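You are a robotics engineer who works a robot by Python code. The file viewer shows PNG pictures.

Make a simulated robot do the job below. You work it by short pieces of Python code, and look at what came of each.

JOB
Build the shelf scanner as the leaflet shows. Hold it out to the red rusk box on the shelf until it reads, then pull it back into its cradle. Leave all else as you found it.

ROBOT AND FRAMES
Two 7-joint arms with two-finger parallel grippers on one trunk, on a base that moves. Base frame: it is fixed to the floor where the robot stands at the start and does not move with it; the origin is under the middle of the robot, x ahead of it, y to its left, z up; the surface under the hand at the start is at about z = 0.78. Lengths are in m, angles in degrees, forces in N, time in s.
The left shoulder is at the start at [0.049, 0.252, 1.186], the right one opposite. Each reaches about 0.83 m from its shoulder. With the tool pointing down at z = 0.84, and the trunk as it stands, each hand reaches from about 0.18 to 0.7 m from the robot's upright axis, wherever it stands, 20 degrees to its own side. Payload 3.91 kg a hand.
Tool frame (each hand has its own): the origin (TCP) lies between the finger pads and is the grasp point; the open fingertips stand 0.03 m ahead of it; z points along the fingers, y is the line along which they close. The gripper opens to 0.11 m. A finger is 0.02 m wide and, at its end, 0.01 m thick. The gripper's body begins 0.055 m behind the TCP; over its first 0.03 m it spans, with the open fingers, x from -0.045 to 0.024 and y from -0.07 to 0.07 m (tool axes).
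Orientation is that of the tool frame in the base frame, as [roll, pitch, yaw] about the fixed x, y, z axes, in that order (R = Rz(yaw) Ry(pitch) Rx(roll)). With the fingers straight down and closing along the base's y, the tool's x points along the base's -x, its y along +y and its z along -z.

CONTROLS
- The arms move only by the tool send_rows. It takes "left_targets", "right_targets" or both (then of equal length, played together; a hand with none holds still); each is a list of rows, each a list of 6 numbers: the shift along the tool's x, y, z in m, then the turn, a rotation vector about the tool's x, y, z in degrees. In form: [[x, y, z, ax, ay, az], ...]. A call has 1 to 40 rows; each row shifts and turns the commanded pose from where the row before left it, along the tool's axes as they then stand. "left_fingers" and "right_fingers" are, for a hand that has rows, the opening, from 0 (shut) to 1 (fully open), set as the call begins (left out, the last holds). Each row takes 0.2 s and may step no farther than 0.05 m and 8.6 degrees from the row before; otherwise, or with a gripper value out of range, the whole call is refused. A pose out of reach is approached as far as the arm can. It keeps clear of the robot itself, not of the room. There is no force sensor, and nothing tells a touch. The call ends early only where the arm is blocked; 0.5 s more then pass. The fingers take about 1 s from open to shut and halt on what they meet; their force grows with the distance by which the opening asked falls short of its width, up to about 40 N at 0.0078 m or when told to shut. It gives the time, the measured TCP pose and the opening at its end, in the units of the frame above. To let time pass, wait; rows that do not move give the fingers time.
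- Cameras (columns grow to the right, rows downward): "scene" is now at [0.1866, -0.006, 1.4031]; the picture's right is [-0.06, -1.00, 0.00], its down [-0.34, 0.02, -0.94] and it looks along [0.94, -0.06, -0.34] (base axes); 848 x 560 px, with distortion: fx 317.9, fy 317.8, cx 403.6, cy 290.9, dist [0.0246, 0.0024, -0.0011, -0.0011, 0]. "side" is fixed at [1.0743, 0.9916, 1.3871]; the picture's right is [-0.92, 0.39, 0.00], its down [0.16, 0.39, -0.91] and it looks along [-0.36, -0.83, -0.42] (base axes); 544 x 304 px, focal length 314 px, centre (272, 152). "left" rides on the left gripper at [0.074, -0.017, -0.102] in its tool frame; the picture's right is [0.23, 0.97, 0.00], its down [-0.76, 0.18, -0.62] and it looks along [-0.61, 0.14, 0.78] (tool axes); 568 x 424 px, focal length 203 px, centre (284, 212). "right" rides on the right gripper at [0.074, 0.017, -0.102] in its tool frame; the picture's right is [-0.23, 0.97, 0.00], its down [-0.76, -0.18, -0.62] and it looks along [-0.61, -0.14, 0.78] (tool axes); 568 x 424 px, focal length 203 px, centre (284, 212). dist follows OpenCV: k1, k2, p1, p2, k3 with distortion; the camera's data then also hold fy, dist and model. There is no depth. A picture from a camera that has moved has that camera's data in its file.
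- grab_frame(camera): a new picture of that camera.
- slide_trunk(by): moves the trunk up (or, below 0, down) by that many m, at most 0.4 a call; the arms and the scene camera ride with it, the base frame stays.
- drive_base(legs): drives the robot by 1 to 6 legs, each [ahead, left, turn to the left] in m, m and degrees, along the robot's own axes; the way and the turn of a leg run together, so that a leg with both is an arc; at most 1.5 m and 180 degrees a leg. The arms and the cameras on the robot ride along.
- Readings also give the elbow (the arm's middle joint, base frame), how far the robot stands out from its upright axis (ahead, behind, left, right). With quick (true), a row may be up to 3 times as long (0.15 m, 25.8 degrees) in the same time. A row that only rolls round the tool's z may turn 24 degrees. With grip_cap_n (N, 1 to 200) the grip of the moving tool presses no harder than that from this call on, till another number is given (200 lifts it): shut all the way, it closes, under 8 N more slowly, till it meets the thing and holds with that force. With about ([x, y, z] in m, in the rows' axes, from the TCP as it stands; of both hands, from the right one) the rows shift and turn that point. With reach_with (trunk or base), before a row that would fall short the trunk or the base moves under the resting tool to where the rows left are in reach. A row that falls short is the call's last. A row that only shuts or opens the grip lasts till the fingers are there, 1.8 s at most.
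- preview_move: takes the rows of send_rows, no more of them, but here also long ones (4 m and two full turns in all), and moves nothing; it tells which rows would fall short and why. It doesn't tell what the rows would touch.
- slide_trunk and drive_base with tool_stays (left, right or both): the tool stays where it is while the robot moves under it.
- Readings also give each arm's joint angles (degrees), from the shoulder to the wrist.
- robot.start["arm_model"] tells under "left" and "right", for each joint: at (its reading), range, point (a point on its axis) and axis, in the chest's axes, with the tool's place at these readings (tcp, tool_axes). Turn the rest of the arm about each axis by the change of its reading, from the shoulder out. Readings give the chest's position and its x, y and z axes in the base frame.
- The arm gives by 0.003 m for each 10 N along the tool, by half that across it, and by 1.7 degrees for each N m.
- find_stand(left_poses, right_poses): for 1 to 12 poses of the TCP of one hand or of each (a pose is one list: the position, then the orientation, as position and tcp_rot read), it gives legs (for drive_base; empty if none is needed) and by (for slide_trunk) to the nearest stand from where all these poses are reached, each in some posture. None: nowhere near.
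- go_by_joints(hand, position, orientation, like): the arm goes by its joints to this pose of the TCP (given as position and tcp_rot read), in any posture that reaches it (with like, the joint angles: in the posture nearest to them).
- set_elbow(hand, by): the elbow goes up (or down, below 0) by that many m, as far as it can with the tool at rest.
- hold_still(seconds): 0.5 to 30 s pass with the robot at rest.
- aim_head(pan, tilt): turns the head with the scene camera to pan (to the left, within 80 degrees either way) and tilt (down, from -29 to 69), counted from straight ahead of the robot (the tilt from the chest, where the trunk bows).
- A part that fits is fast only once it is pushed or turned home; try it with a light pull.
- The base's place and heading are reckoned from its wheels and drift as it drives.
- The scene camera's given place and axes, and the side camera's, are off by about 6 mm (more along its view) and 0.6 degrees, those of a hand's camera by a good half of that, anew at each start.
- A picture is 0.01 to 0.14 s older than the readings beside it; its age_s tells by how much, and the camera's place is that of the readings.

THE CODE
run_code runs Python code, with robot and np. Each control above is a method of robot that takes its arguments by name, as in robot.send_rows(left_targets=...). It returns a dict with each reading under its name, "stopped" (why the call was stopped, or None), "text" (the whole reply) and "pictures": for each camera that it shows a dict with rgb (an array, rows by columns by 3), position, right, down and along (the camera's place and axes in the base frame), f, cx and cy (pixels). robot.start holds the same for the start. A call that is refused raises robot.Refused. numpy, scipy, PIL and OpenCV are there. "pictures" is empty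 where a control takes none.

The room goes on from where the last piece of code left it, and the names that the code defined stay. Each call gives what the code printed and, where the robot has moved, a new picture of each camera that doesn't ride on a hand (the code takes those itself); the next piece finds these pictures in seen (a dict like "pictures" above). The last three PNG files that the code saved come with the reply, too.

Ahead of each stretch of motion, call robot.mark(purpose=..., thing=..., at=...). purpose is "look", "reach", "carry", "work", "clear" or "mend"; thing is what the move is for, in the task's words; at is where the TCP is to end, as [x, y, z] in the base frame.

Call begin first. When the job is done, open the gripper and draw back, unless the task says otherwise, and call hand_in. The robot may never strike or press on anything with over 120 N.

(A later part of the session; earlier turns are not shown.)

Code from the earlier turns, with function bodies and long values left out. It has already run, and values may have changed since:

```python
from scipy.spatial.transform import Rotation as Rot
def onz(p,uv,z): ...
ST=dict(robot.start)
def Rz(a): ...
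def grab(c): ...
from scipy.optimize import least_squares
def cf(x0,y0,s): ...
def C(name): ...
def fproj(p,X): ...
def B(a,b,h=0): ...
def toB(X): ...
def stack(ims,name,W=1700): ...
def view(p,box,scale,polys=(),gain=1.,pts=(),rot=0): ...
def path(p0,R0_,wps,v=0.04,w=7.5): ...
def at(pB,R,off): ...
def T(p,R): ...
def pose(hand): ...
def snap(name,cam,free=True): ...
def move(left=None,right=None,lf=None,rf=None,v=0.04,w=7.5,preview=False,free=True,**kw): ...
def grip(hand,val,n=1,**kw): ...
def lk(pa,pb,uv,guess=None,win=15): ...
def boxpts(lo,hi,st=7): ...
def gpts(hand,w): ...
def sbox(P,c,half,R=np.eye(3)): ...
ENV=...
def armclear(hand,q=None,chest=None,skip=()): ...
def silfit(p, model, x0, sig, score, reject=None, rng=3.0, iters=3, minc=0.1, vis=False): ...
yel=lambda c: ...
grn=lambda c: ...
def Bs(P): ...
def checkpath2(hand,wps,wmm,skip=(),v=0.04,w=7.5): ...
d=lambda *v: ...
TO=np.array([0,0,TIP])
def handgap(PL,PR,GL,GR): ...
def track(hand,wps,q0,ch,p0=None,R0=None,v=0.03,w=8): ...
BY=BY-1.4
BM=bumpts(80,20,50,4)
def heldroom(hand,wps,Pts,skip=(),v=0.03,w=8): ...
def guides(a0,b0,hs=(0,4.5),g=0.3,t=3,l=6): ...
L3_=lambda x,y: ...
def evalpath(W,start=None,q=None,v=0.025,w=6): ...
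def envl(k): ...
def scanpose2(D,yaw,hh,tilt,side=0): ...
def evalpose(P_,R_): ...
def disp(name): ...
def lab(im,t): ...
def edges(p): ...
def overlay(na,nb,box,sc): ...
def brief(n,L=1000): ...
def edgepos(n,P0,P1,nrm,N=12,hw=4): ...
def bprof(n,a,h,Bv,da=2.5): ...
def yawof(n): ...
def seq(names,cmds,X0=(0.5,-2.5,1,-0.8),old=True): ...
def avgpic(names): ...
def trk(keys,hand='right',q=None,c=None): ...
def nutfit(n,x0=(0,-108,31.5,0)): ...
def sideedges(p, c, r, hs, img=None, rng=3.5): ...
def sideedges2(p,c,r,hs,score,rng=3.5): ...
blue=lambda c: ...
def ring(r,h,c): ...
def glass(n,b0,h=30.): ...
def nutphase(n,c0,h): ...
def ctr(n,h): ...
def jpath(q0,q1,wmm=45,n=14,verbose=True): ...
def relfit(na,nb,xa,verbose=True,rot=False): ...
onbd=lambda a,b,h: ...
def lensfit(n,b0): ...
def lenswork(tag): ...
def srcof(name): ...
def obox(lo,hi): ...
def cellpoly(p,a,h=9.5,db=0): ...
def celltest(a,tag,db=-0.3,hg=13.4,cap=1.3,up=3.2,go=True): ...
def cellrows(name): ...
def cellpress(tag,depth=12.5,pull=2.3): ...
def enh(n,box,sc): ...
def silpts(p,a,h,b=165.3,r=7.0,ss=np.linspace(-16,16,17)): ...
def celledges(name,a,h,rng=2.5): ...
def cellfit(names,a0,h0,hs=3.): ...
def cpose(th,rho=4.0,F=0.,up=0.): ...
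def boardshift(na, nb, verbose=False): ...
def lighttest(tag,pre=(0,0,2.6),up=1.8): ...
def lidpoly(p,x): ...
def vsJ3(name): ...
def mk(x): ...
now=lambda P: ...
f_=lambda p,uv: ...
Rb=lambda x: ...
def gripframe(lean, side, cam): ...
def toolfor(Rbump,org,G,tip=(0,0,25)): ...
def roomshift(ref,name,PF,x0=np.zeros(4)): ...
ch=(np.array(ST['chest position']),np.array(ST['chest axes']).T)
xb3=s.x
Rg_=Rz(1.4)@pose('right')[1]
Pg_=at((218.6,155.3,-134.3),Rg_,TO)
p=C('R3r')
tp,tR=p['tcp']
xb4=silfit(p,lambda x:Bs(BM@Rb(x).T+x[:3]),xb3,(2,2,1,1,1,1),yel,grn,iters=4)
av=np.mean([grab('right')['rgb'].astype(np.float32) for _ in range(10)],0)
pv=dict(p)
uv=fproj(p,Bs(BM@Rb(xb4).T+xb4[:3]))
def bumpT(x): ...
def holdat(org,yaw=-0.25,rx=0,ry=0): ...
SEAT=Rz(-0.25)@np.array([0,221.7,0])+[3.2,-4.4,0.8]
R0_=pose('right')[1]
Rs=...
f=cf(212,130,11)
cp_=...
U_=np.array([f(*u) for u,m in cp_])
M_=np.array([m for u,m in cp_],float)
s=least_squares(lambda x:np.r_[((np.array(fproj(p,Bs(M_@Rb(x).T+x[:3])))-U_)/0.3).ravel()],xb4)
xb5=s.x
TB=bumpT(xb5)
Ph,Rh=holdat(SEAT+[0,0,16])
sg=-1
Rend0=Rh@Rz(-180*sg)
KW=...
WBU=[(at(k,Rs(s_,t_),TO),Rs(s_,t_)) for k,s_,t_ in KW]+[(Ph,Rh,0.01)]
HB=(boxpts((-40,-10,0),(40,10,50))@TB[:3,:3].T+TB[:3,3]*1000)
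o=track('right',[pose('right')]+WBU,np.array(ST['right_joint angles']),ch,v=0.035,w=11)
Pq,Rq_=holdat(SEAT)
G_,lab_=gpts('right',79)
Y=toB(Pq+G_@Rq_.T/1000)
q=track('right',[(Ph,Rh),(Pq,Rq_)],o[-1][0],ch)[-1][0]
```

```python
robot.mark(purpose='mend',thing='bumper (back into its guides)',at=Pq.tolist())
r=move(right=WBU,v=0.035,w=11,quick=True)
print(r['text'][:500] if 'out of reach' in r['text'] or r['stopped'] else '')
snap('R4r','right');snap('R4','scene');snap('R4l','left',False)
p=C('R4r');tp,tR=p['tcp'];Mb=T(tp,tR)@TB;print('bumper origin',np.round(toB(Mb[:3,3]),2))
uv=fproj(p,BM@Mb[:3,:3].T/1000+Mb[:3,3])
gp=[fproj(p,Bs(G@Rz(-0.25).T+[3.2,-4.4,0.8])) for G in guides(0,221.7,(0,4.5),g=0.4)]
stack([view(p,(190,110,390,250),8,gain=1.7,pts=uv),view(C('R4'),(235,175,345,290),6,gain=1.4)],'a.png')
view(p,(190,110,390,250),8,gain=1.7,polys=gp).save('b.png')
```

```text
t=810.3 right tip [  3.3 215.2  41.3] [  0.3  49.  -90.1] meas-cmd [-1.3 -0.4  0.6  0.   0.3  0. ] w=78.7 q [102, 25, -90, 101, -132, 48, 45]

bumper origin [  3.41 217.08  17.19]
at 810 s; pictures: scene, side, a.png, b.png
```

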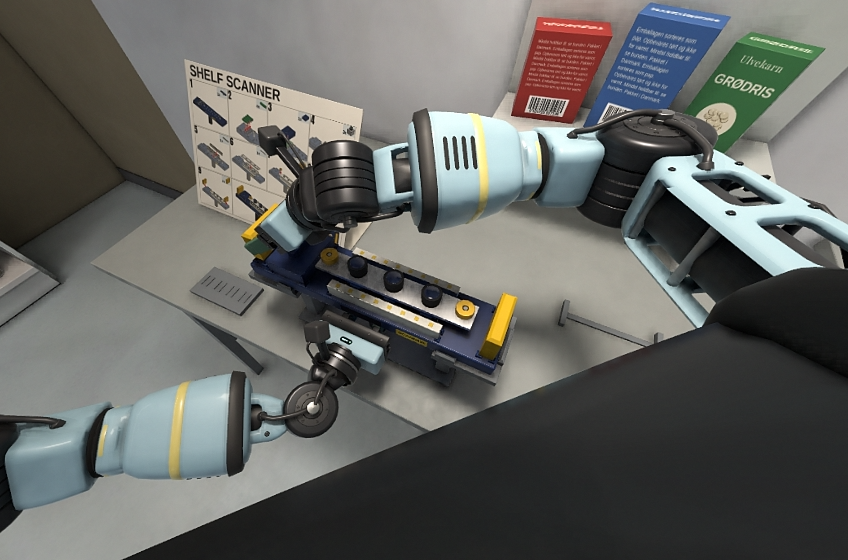

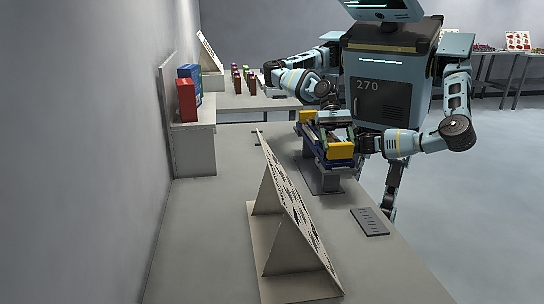

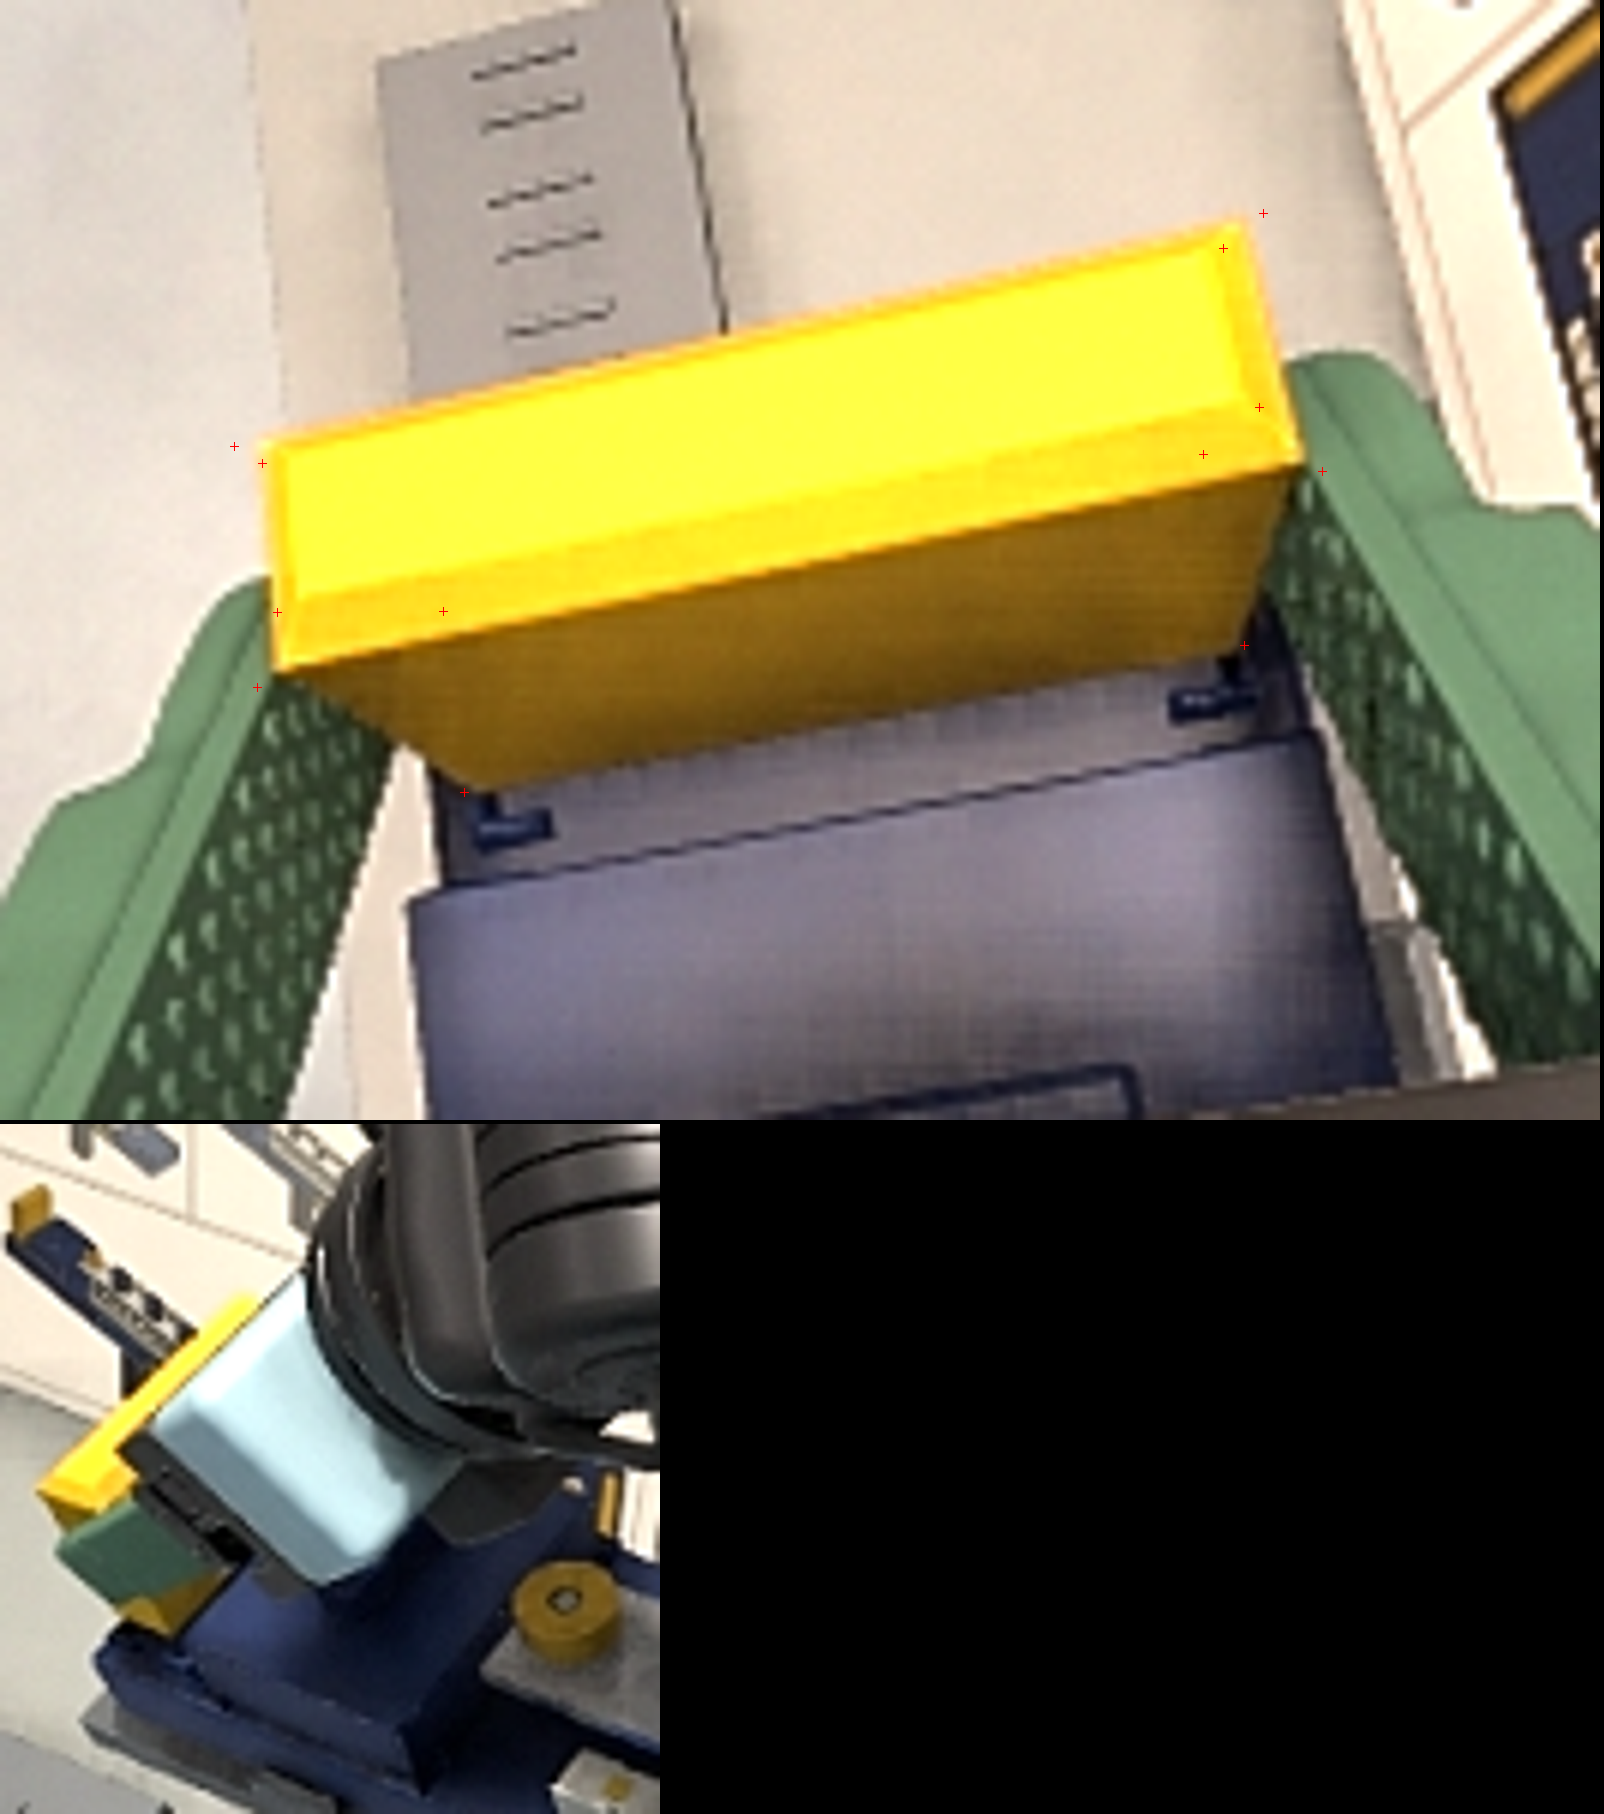

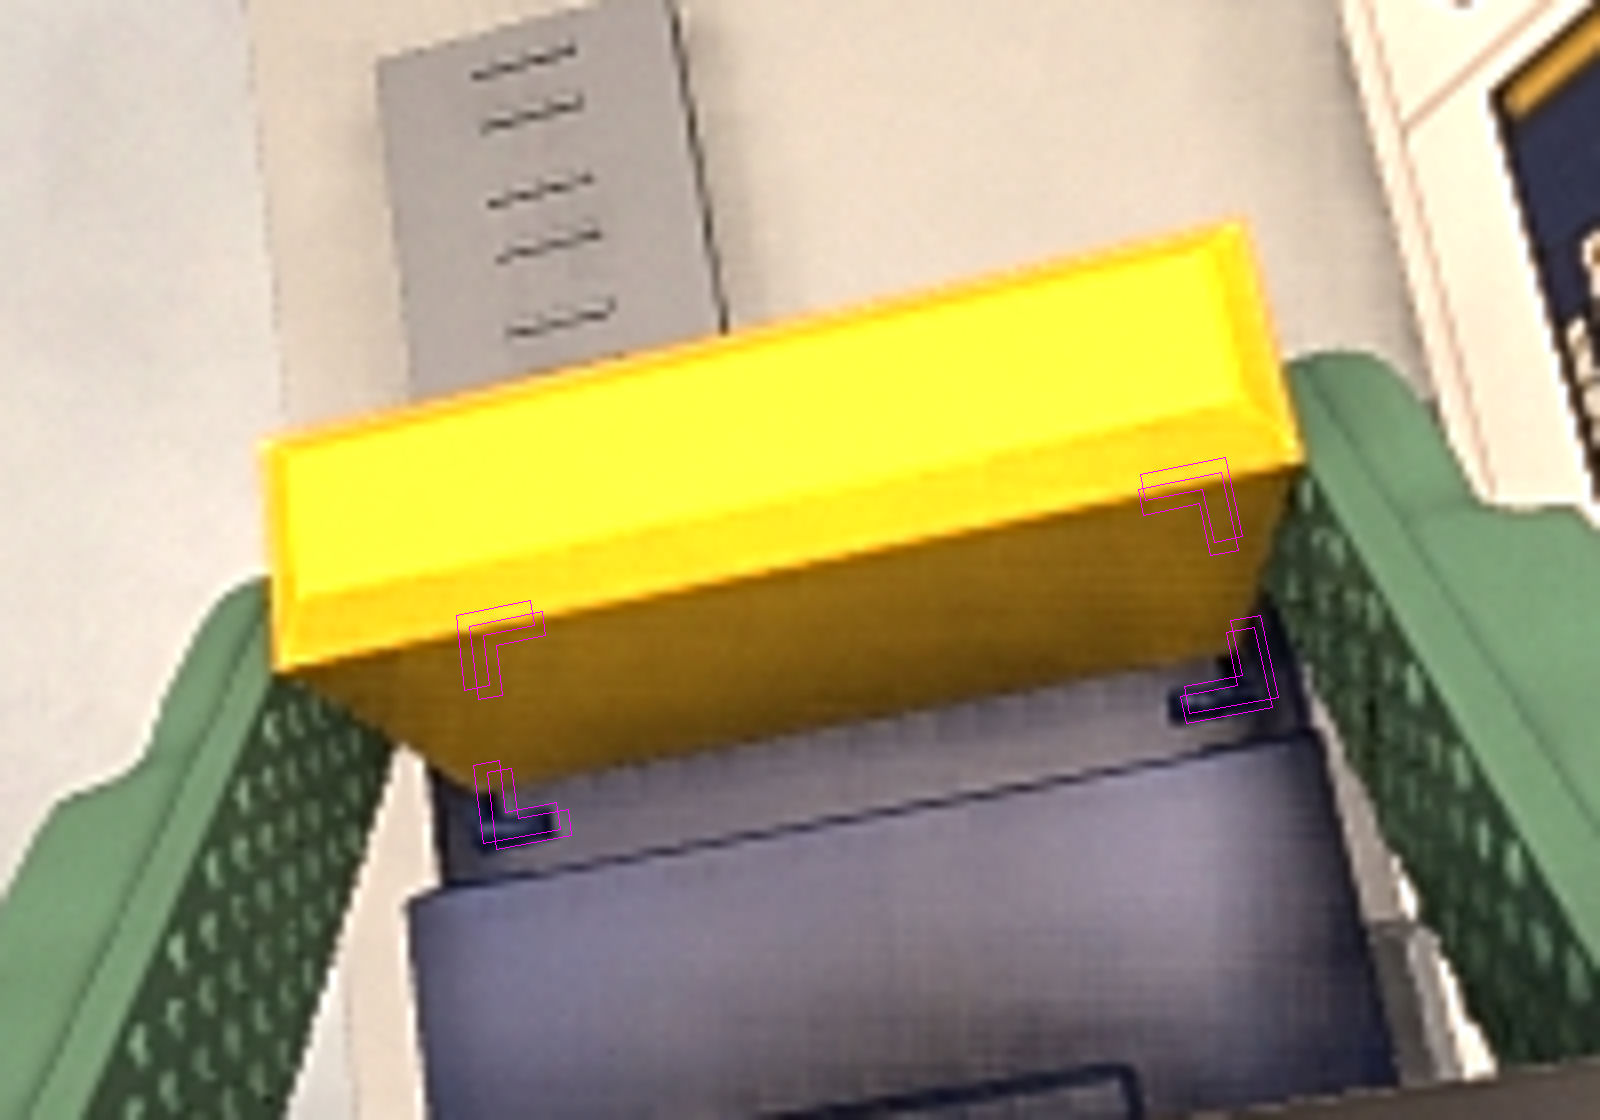

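```python
f=cf(190,110,8)
cp_=[((277,673),(40,10,46)),((1303,461),(-40,10,46)),((470,793),(40,10,0)),((1235,650),(-40,10,0)),((295,600),(36,6,50)),((1243,398),(-36,6,50)),((260,441),(40,-10,46)),((1243,219),(-40,-10,46)),((286,458),(36,-6,50)),((1210,250),(-36,-6,50))]
U_=np.array([f(*u) for u,m in cp_]);M_=np.array([m for u,m in cp_],float)
Ru=lambda x:Rot.from_euler('xyz',x[3:6],degrees=True).as_matrix()@Rz(180)
s=least_squares(lambda x:np.r_[((np.array(fproj(p,Bs(M_@Ru(x).T+x[:3])))-U_)/0.3).ravel()],[3.4,217,13,0,0,0]);xu=s.x;print('pnp',np.round(xu,2),np.round(s.fun*.3,2))
xu2=silfit(p,lambda x:Bs(BM@Ru(x).T+x[:3]),xu,(2,2,3,2,1,1),yel,grn,iters=4)
av=np.mean([grab('right')['rgb'].astype(np.float32) for _ in range(12)],0);pv=dict(p);pv['rgb']=av
uv=fproj(p,Bs(BM@Ru(xu).T+xu[:3]))
gp=[fproj(p,Bs(G@Rz(-0.25).T+[1.8,-4.4,0.8])) for G in guides(0,221.7,(0,4.5),g=0.4)]
stack([view(pv,b_,22,gain=2.2,polys=g_,pts=uv) for g_ in([],gp) for b_ in((236,198,272,228),(323,180,359,210))],'a.png')
```

```text
pnp [  2.97 217.82  12.77  -2.     0.54   0.01] [-0.03 -0.12  0.13  0.06  0.37  0.15 -0.24 -0.06  0.29 -0.16 -0.02  0.12 -0.33  0.21  0.29  0.01 -0.15 -0.14 -0.28 -0.04]
sil [  3.37 217.76  12.7   -2.36  -0.11  -0.43] 140 rms 0.18
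at 810 s; pictures: a.png
```

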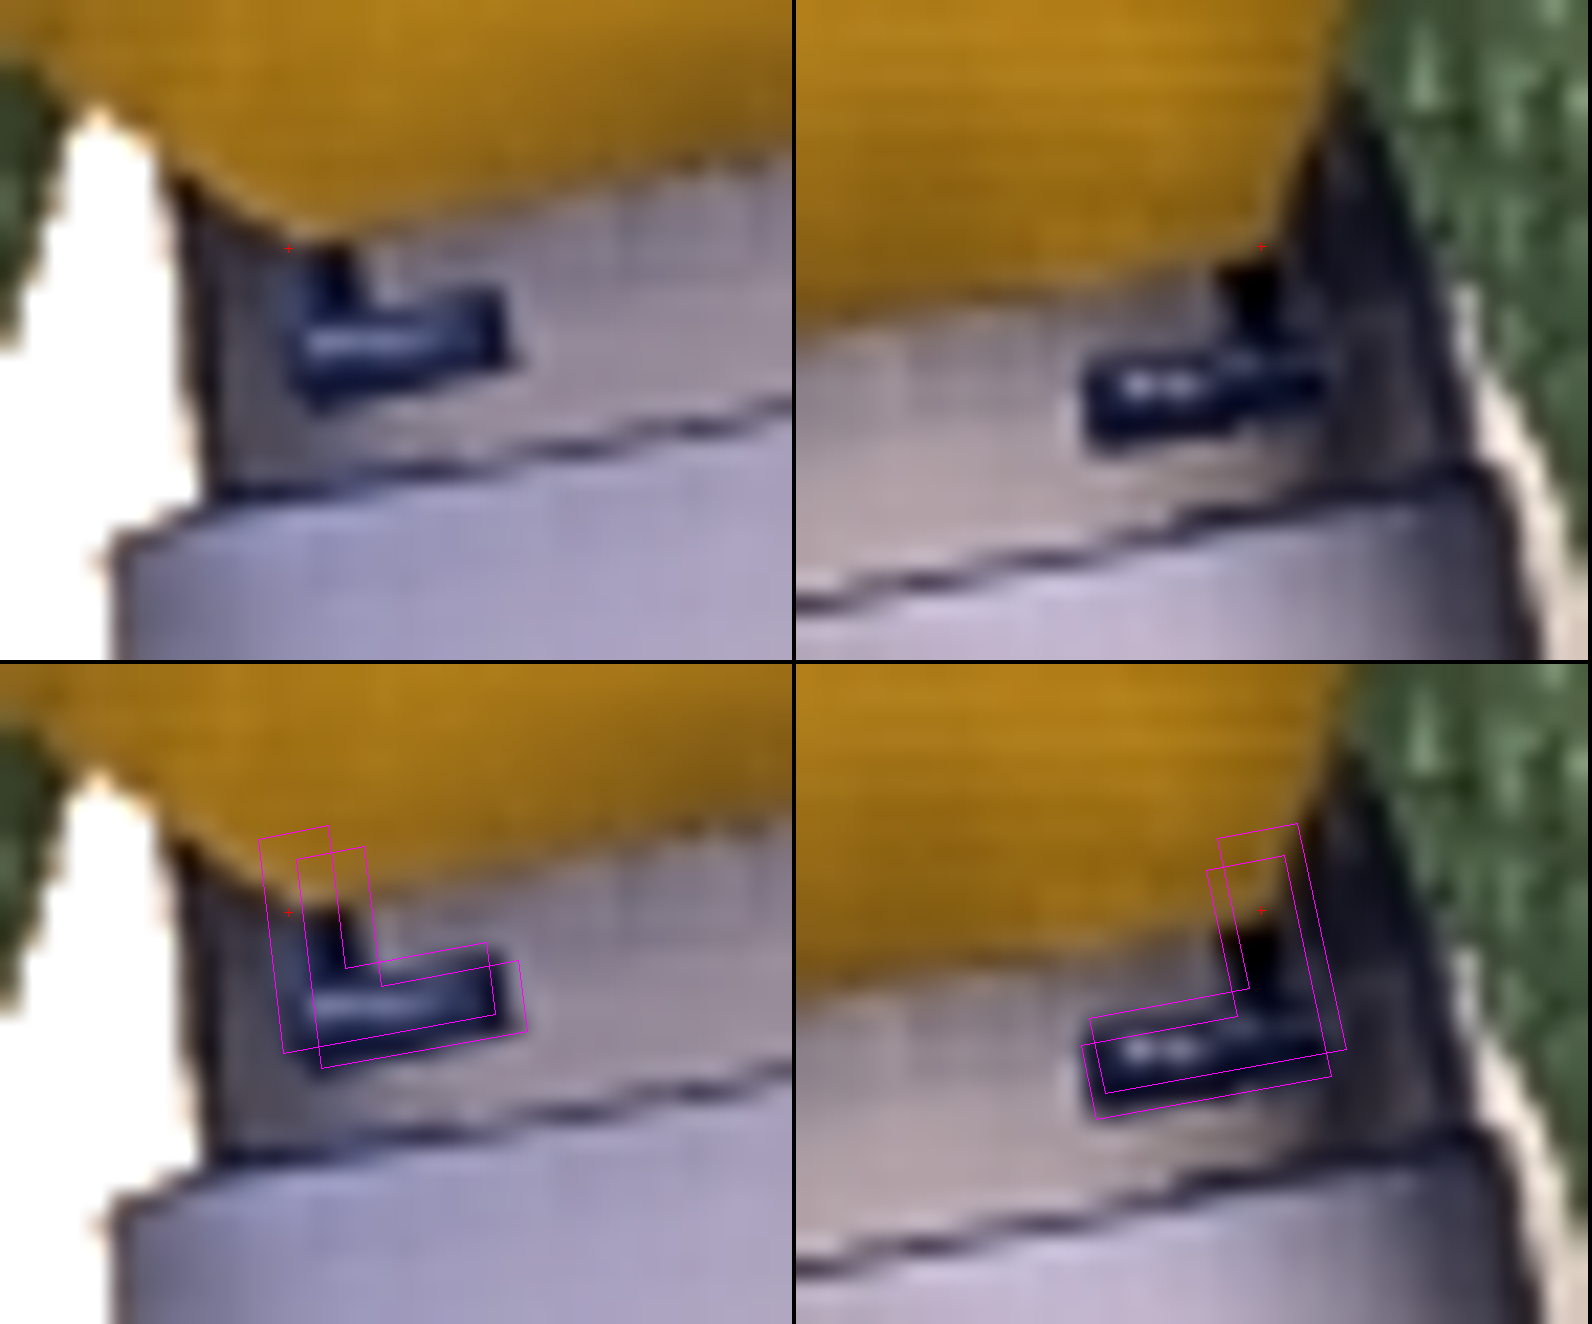

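```python
xu=(xu+xu2)/2;TB=np.linalg.inv(T(tp,tR))@T(B(*xu[:3]),Rz(BY)@Ru(xu))
dM=toB(tp)-toB(pose('right')[0]);print('hand off its aim',np.round(dM,2))
SEAT=np.array([2.7,217.0,0.8])
P_,Q_=holdat(SEAT+[0,0,6.3]-dM*[1,1,1],yaw=-0.15)
r=move(right=[(P_,Q_,0.0035)],w=1.2)
def bumpnow(name,x0,free=False):
    snap(name,'right',free);p=C(name);tp,tR=p['tcp'];Mb=T(tp,tR)@TB
    x0=np.r_[toB(Mb[:3,3]),Rot.from_matrix(Rz(-BY)@Mb[:3,:3]@Rz(180)).as_euler('xyz',degrees=True)]
    x=silfit(p,lambda x:Bs(BM@Ru(x).T+x[:3]),x0,(2,2,3,2,1,1),yel,grn,iters=4)
    # the scanner's features against the hover picture
    pa=C('R4r');f=cf(190,110,8);FE=[((510,830),4),((1210,700),4),((412,905),22),((1315,740),22),((1130,1072),35),((440,880),12),((1395,935),-13)]
    UA=np.array([f(*u) for u,h in FE]);XA=np.array([onz(pa,u,B(0,0,h)[2]) for u,(_,h) in zip(UA,FE)])[:4];UA=UA[:4]
    ub,st=lk(pa,p,UA,fproj(p,XA),win=9)
    s=least_squares(lambda y:np.r_[((np.array(fproj(p,XA+d(*y)))-ub)[st]/0.2).ravel(),np.array(y)/[3,3,0.6]],np.zeros(3),loss='soft_l1')
    print(name,'seat seems shifted',np.round(s.x,2),'bumper off seat',np.round(x[:3]-SEAT-s.x,2),'turn',np.round(x[3:],2),'slip',np.round(x[:3]-x0[:3],2))
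    av=np.mean([grab('right')['rgb'].astype(np.float32) for _ in range(6)],0);pv=dict(p);pv['rgb']=av
    stack([view(pv,b_,22,gain=2.2) for b_ in((236,198,272,228),(323,180,359,210))]+[view(pv,(190,110,390,250),7,gain=1.5)],'a.png');return x[:3]-SEAT-s.x
off=bumpnow('R5r',None,True)
```

```text
hand off its aim [-0.2  -0.06  0.06]
t=811.2 right tip [  2.5 213.3  35.7] [  0.6  51.2 -89.8] meas-cmd [-0.8 -0.1  0.9 -0.1 -0.  -0.1] w=78.7 q [100, 26, -89, 102, -136, 47, 47]
sil [  2.86 217.04   7.42  -0.06  -0.43  -0.5 ] 139 rms 0.18
R5r seat seems shifted [-0.84 -0.82 -0.25] bumper off seat [1.   0.86 6.87] turn [-0.06 -0.43 -0.5 ] slip [0.25 0.04 0.02]
at 811 s; pictures: scene, side, a.png
```

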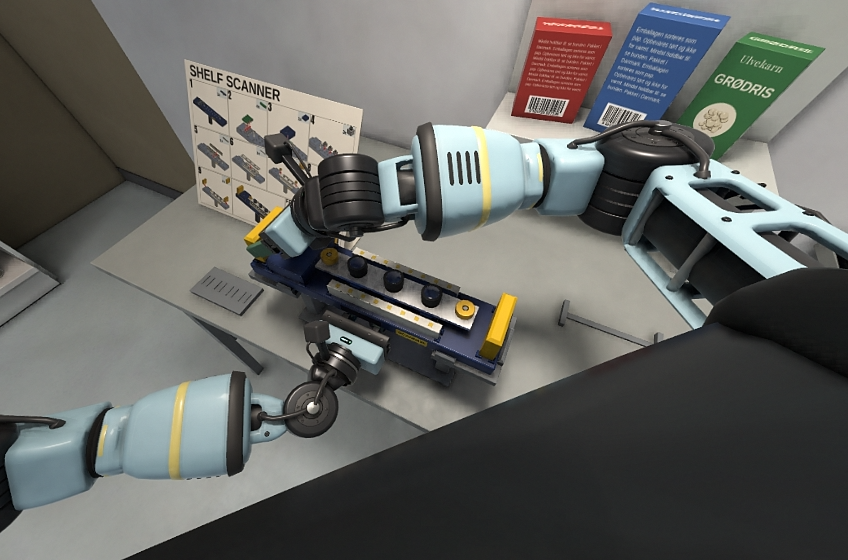

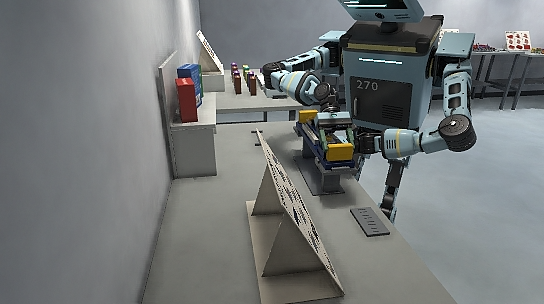

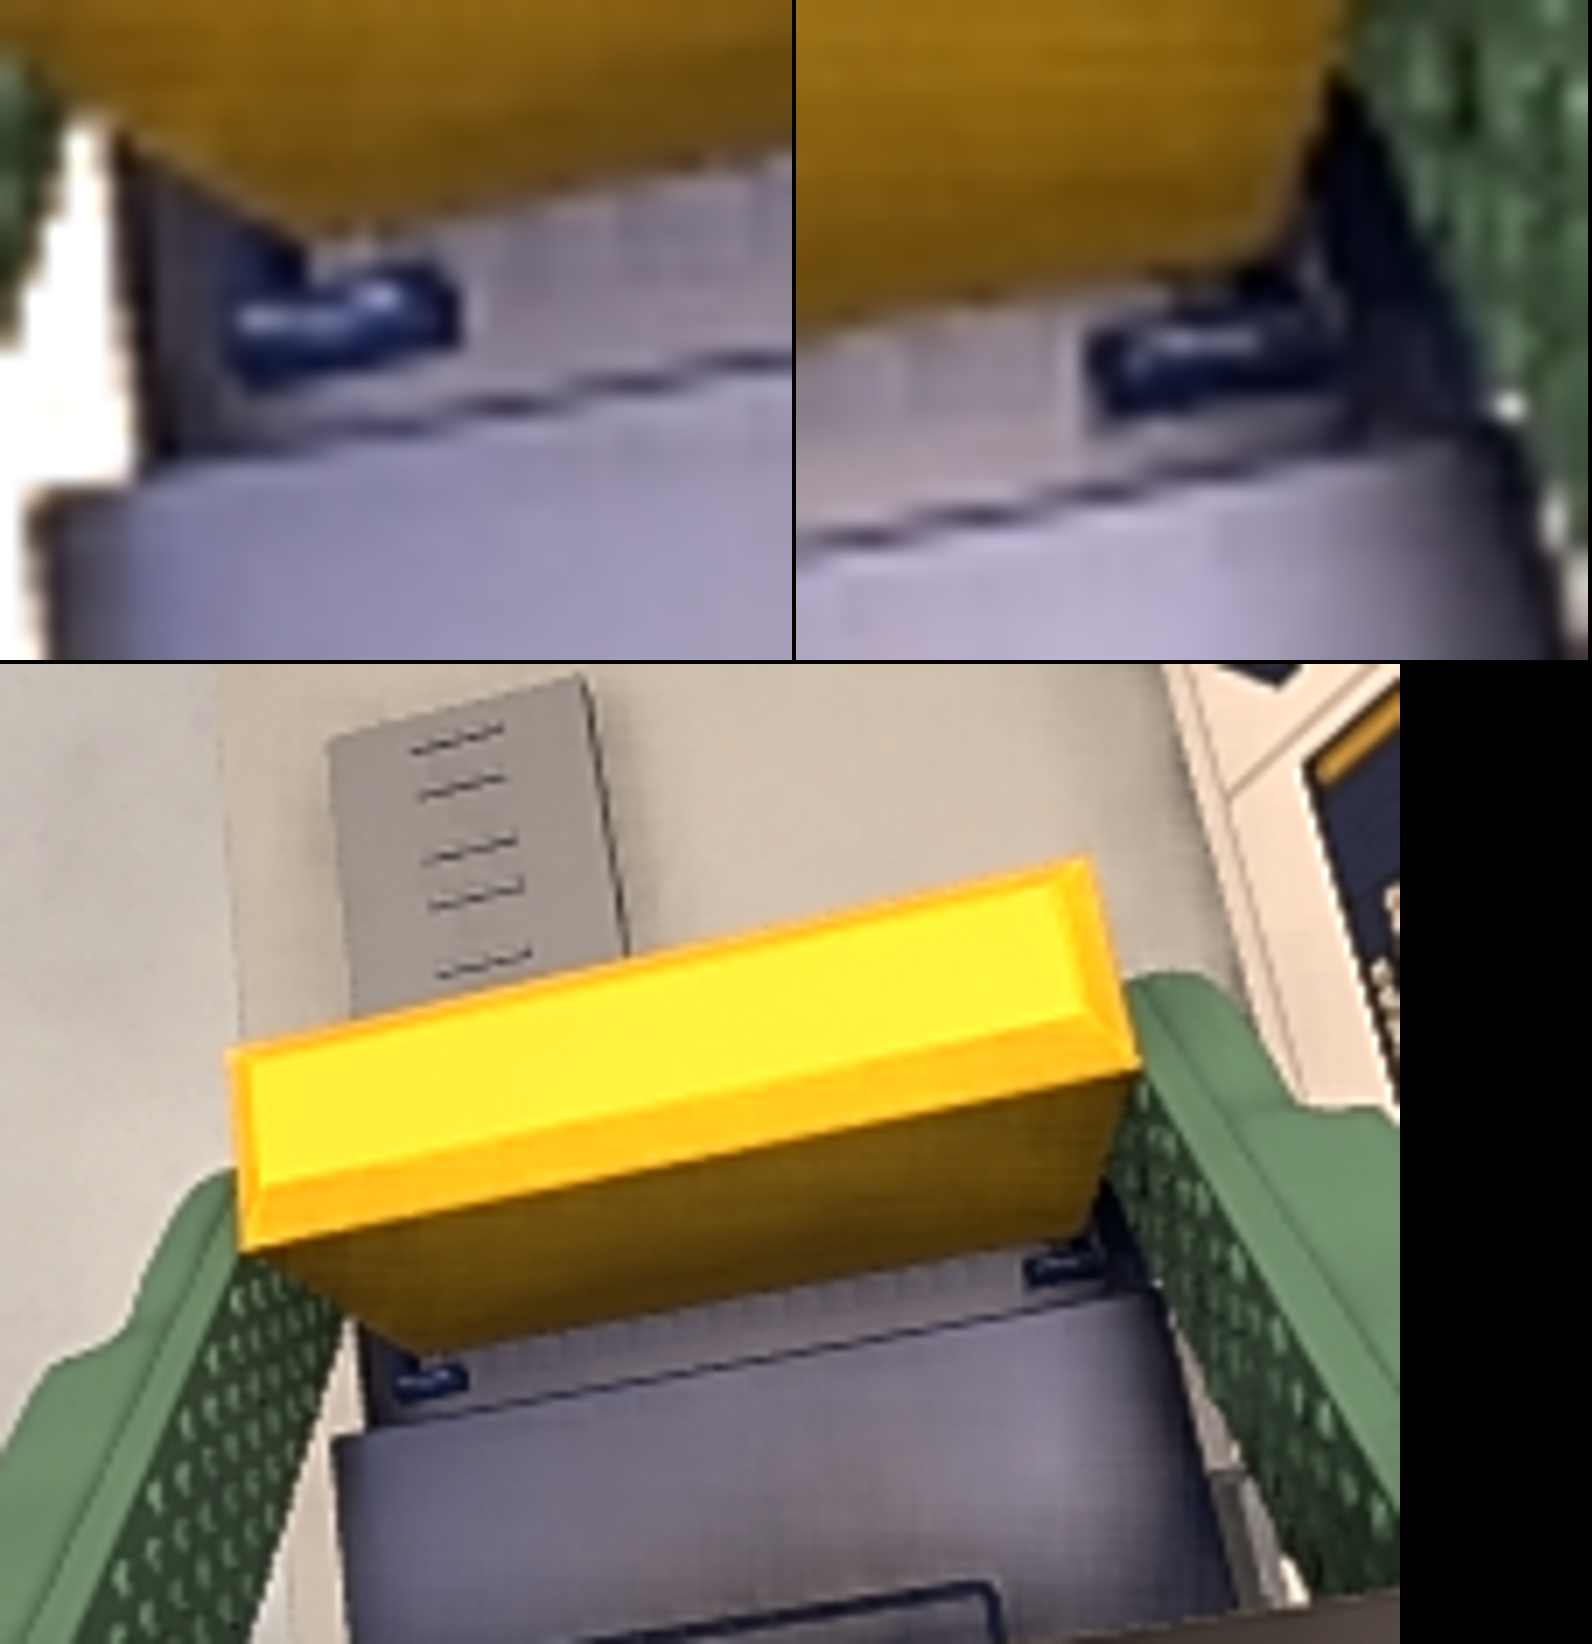

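```python
p0,R0_=pose('right');R1_=Rz(0.2)@R0_
r=move(right=[(p0+d(-0.9,-0.8,-0.8),R1_,0.002),(p0+d(-0.9,-0.8,-7.2),R1_,0.0022)],free=False)
off=bumpnow('R6r',None)
```

```text
t=812.3 right tip [  1.6 212.5  28.5] [  0.6  51.2 -89.6] meas-cmd [-0.5 -0.3  2.2 -0.   0.1 -0.2] w=78.7 q [99, 26, -89, 102, -137, 47, 47]
sil [  1.46 216.17   2.13   0.11  -0.11  -0.39] 139 rms 0.17
R6r seat seems shifted [-1.21 -1.22 -1.31] bumper off seat [-0.03  0.39  2.64] turn [ 0.11 -0.11 -0.39] slip [ 0.13  0.22 -0.09]
at 812 s; pictures: scene, side, a.png
```

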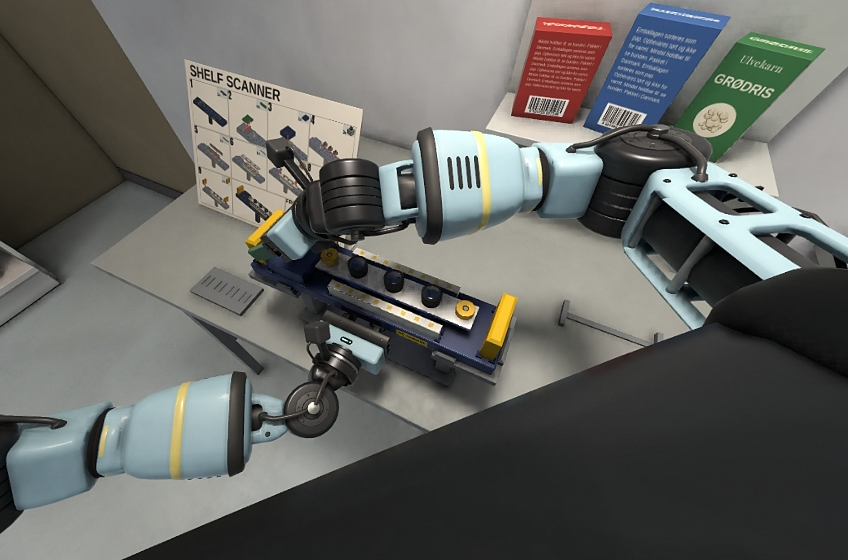

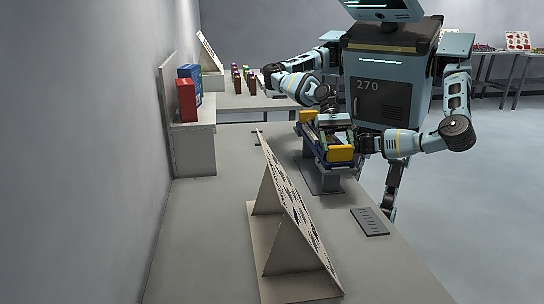

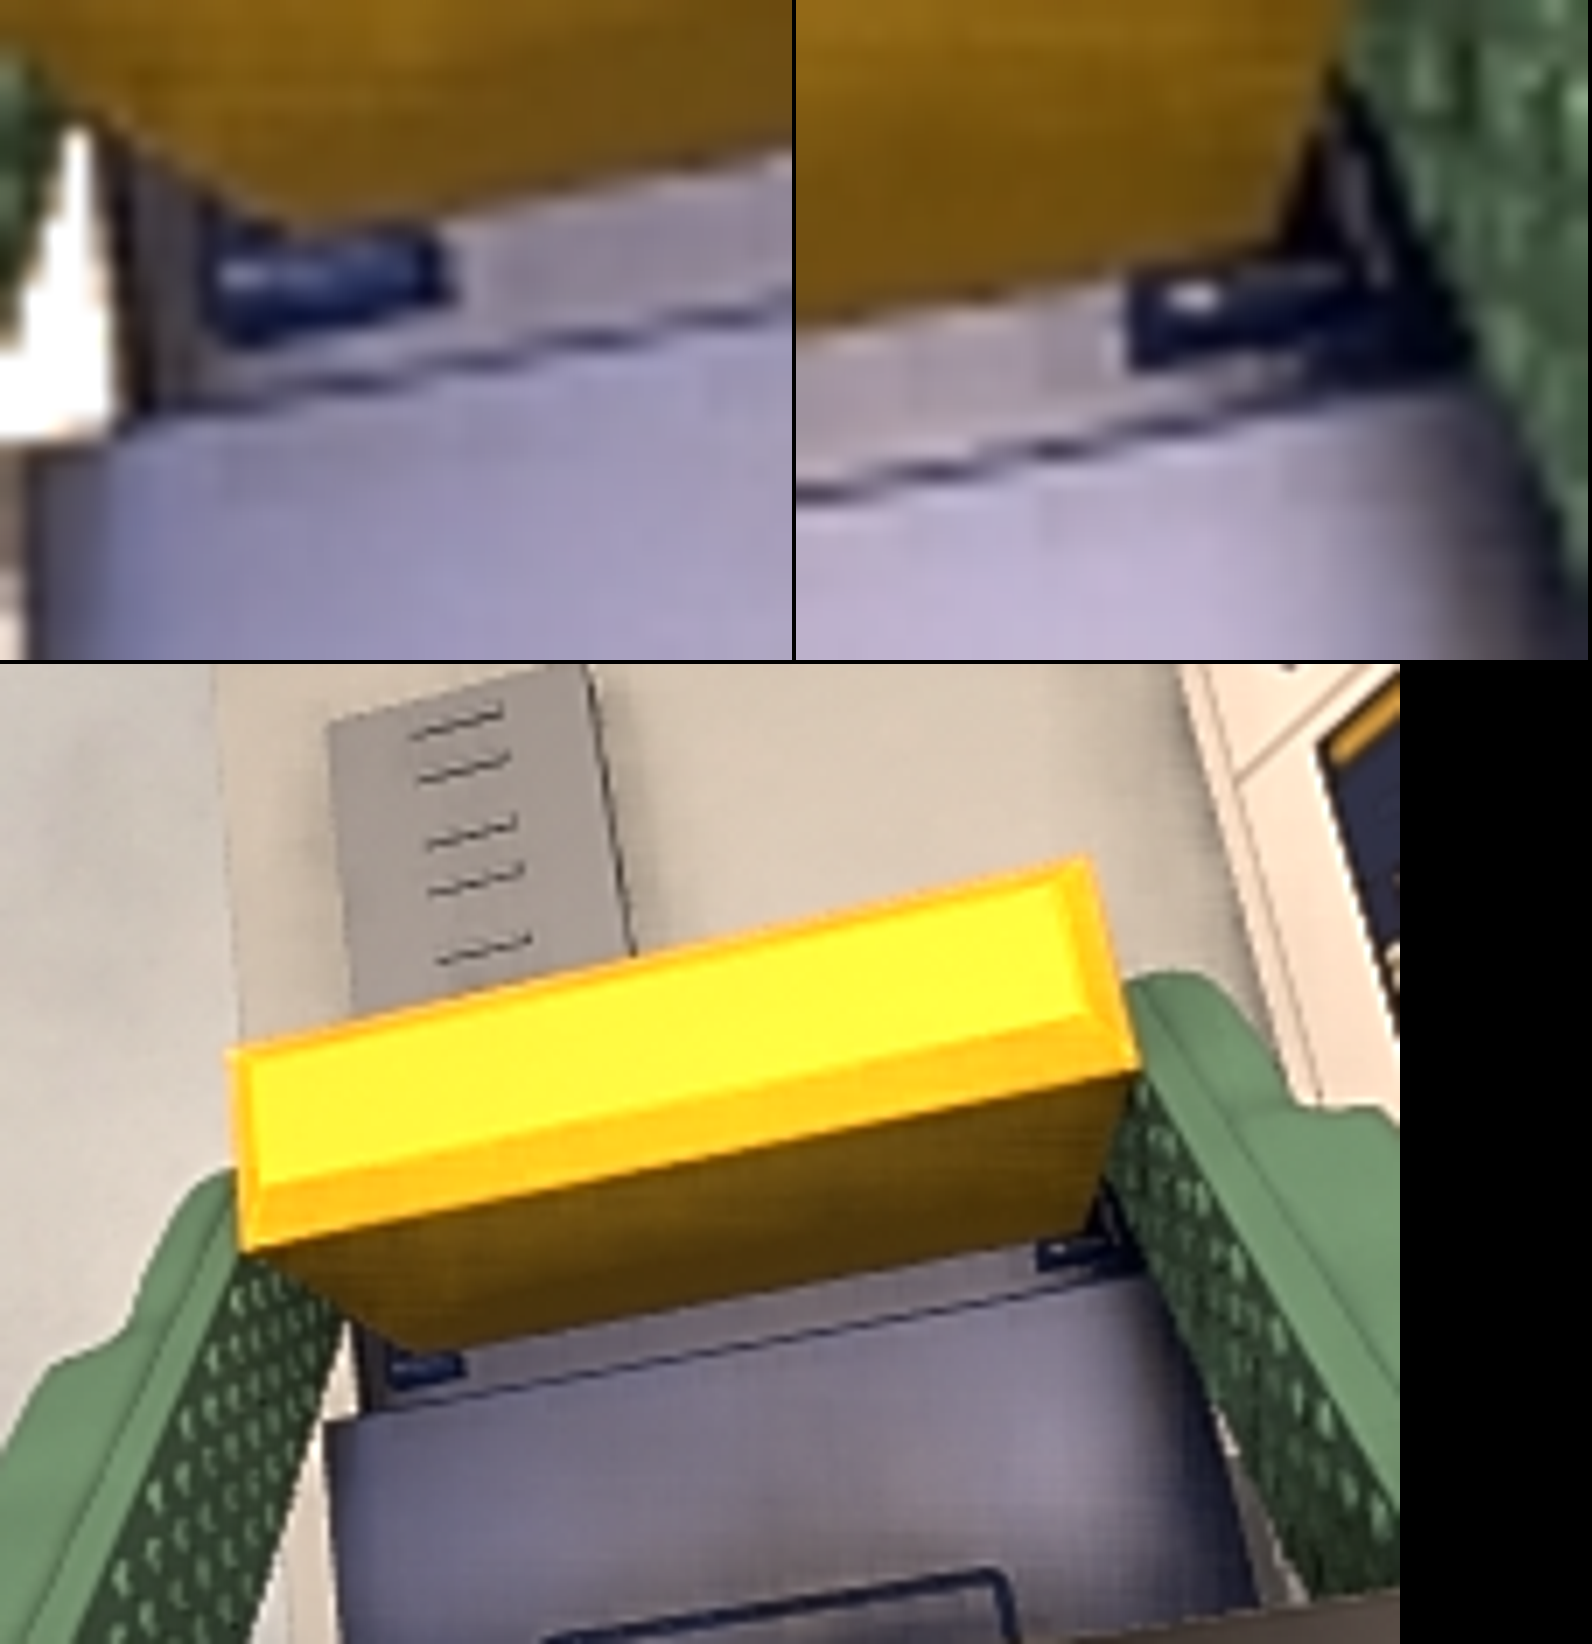

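```python
for n in ['move','nudge','grip','bumpnow','holdat','at','DB','where','dT','snap','disp','scanpose2','boardloc','roomshift','heldroom','evalpath']:
    try:
        print(srcof(n)); print('-----')
    except Exception as e:
        print(n, e)
print(TB, SEAT)
```

```text
(28, "def move(left=None,right=None,lf=None,rf=None,v=0.04,w=7.5,preview=False,free=True,**kw):\n    args={};rows={}\n    for hd,wps in(('left',left),('right',right)):\n        if wps is not None:\n            p,R=pose(hd);rows[hd]=torows(p,R,path(p,R,wps,v,w))\n    n=max(len(x) for x in rows.values())\n    for hd in rows: args[hd+'_targets']=rows[hd]+[[0.]*6]*(n-len(rows[hd]))\n    if preview:\n        r=robot.preview_move(**args);print(n,'rows:',r['text']);return r\n    if lf is not None: args['left_fingers']=lf\n    if rf is not None: args['right_fingers']=rf\n    r=upd(robot.send_rows(**args,**kw))\n    for hd in rows:\n        ch=CH[hd]\n        for row in rows[hd]: ch['D']=ch['D']@rowT(row)\n        M=meas(hd);d=dT(cmd(hd),M)\n        if r['stopped']: print('STOPPED',r['stopped'],r['text'][:600]);newchain(hd)\n        elif free and np.abs(d[:3]).max()<3.5: ch['S'].append((ch['D'].copy(),M));refit(ch)\n        print('t=%.1f'%r['clock'],hd,'tip',*where(hd),'meas-cmd',np.round(d,1),'w=%.1f'%(r[hd+'_grip_width']*1000),'q',np.round(r[hd+'_joint angles']).astype(int).tolist())\n    return r")
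-----
(32, 'def nudge(hand,dB,v=0.003,**kw):\n    p,R=pose(hand);return move(**{hand:[(p+Rz(BY)@np.array(dB)/1000,R,v)]},**kw)')
-----
(28, "def grip(hand,val,n=1,**kw):\n    r=upd(robot.send_rows(**{hand+'_targets':[[0.]*6]*n,hand+'_fingers':val},**kw))\n    print('t=%.1f'%r['clock'],hand,'grip w=%.1f'%(r[hand+'_grip_width']*1000),'meas-cmd',np.round(dT(cmd(hand),meas(hand)),1),r['stopped']);return r")
-----
None
-----
None
-----
(26, 'def at(pB,R,off): return B(*pB)-R@np.array(off)')
-----
(20, 'def DB(yaw,pitch=0): return down(BY+yaw,pitch)')
-----
(21, "def where(hand):\n    p,R=pose(hand);rv=Rot.from_matrix(Rz(-BY)@R@RD.T)\n    return np.round(toB(p+R[:,2]*TIP),1),np.round(rv.as_euler('xyz',degrees=True),1)")
-----
(27, 'def dT(A,Bm): return np.r_[(Bm[:3,3]-A[:3,3])@Rz(BY)*1000,np.degrees(Rot.from_matrix(Bm[:3,:3]@A[:3,:3].T).as_rotvec())@Rz(BY)]')
-----
(28, "def snap(name,cam,free=True):\n    p=grab(cam);_addpic(name,p,cam);q=PICS[name];q['stand']=STAND\n    if cam in MNT:\n        q['M']=Tavg([reading(cam),T(*tcp_from(p,cam))],[1,1]);q['ps']=0.8\n        if free: q.update(ch=CH[cam],D=CH[cam]['D'].copy(),ps=0.45)\n        setpose(q)\n    return C(name)")
-----
(329, "def disp(name):\n    snap(name,'left',False);im=C(name)['rgb'][195:228,215:370].astype(float)\n    m=np.zeros(im.shape[:2],bool)\n    for x in range(im.shape[1]):\n        y0=int(187+(x+215-203)*0.19-195)+4;m[max(y0,0):y0+20,x]=True\n    v=im[m];print(name,'display mean',np.round(v.mean(0)),'max',v.max(0));return v.max()")
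-----
(323, 'def scanpose2(D,yaw,hh,tilt,side=0):\n    R=DB(180+yaw,tilt);n=np.array([np.cos(np.radians(yaw)),np.sin(np.radians(yaw)),0])\n    lens=BC-n*D+np.array([0,side,0]);lens[2]=hh\n    off=RG.T@(B(0,0,42)-pG)\n    return B(*lens)-R@off,R')
-----
(150, "def boardloc(name,x0=(-1,-2,1,0),near=range(8),far=range(8),verbose=True):\n    p=C(name);x=np.array(x0,float);x0=x.copy()\n    Xf=lambda x,sg:Bs(np.c_[np.full(8,sg*36.15),LEDX,np.full(8,20.)]@Rz(x[3]).T+x[:3])\n    for it in range(4):\n        ks=[]\n        for sg,I in((-1,near),(1,far)):\n            X=Xf(x,sg);uv=fproj(p,X);ok=[i for i in I if 8<uv[i,0]<p['rgb'].shape[1]-8 and 8<uv[i,1]<p['rgb'].shape[0]-8 and (p['cam']=='scene' or unhidden(p,X[i]))]\n            ks.append(ledpicks(p,X,ok,rad=5.5e-3 if it<2 else 4.5e-3))\n        In,If=list(ks[0]),list(ks[1]);uv=np.array(list(ks[0].values())+list(ks[1].values()))\n        s=least_squares(lambda x:np.r_[((fproj(p,np.r_[Xf(x,-1)[In],Xf(x,1)[If]])-uv)/0.2).ravel(),(x-x0)/[5,5,3,3]],x,loss='soft_l1');x=s.x\n    if verbose: print(name,'board',np.round(x,2),len(In),len(If),'med %.2f'%(np.median(np.abs(s.fun[:-4]))*.2))\n    return x")
-----
None
-----
(274, 'def heldroom(hand,wps,Pts,skip=(),v=0.03,w=8):\n    out=[]\n    for q,Q in path(*pose(hand),wps,v,w):\n        P=toB(q+Pts@Q.T/1000);ds={k:sbox(P,*e).min() for k,e in ENV.items() if k not in skip};k=min(ds,key=ds.get);out.append((round(ds[k]),k))\n    return out')
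-----
(318, "def evalpath(W,start=None,q=None,v=0.025,w=6):\n    start=start or pose('left');q=q0 if q is None else q\n    o=track('left',[start]+W,q,ch,v=v,w=w);pts=[start]+path(start[0],start[1],W,v,w)\n    G_=gpts('left',34)\n    for (qq,e,el),(P_,R_) in zip(o,pts):\n        X=toB(P_+HP@R_.T/1000);ds={k:sbox(X,*e_).min() for k,e_ in ENV.items() if k not in SC};k=min(ds,key=ds.get)\n        c=clear('left',toB(P_),Rz(-BY)@R_,34,SC,G_)\n        print(np.round(toB(P_)),np.round(qq).astype(int).tolist(),'e%.1f'%e,'held',int(ds[k]),k,'| grip',int(c[0]),c[1],c[2],'| arm',armclear('left',qq,ch,SC)[:3])")
-----
[[ 0.004  -0.6262  0.7796 -0.0199]
 [-1.      0.0018  0.0065  0.    ]
 [-0.0055 -0.7796 -0.6262  0.0497]
 [ 0.      0.      0.      1.    ]] [  2.7 217.    0.8]
at 812 s; pictures: none, as the robot has not moved
```

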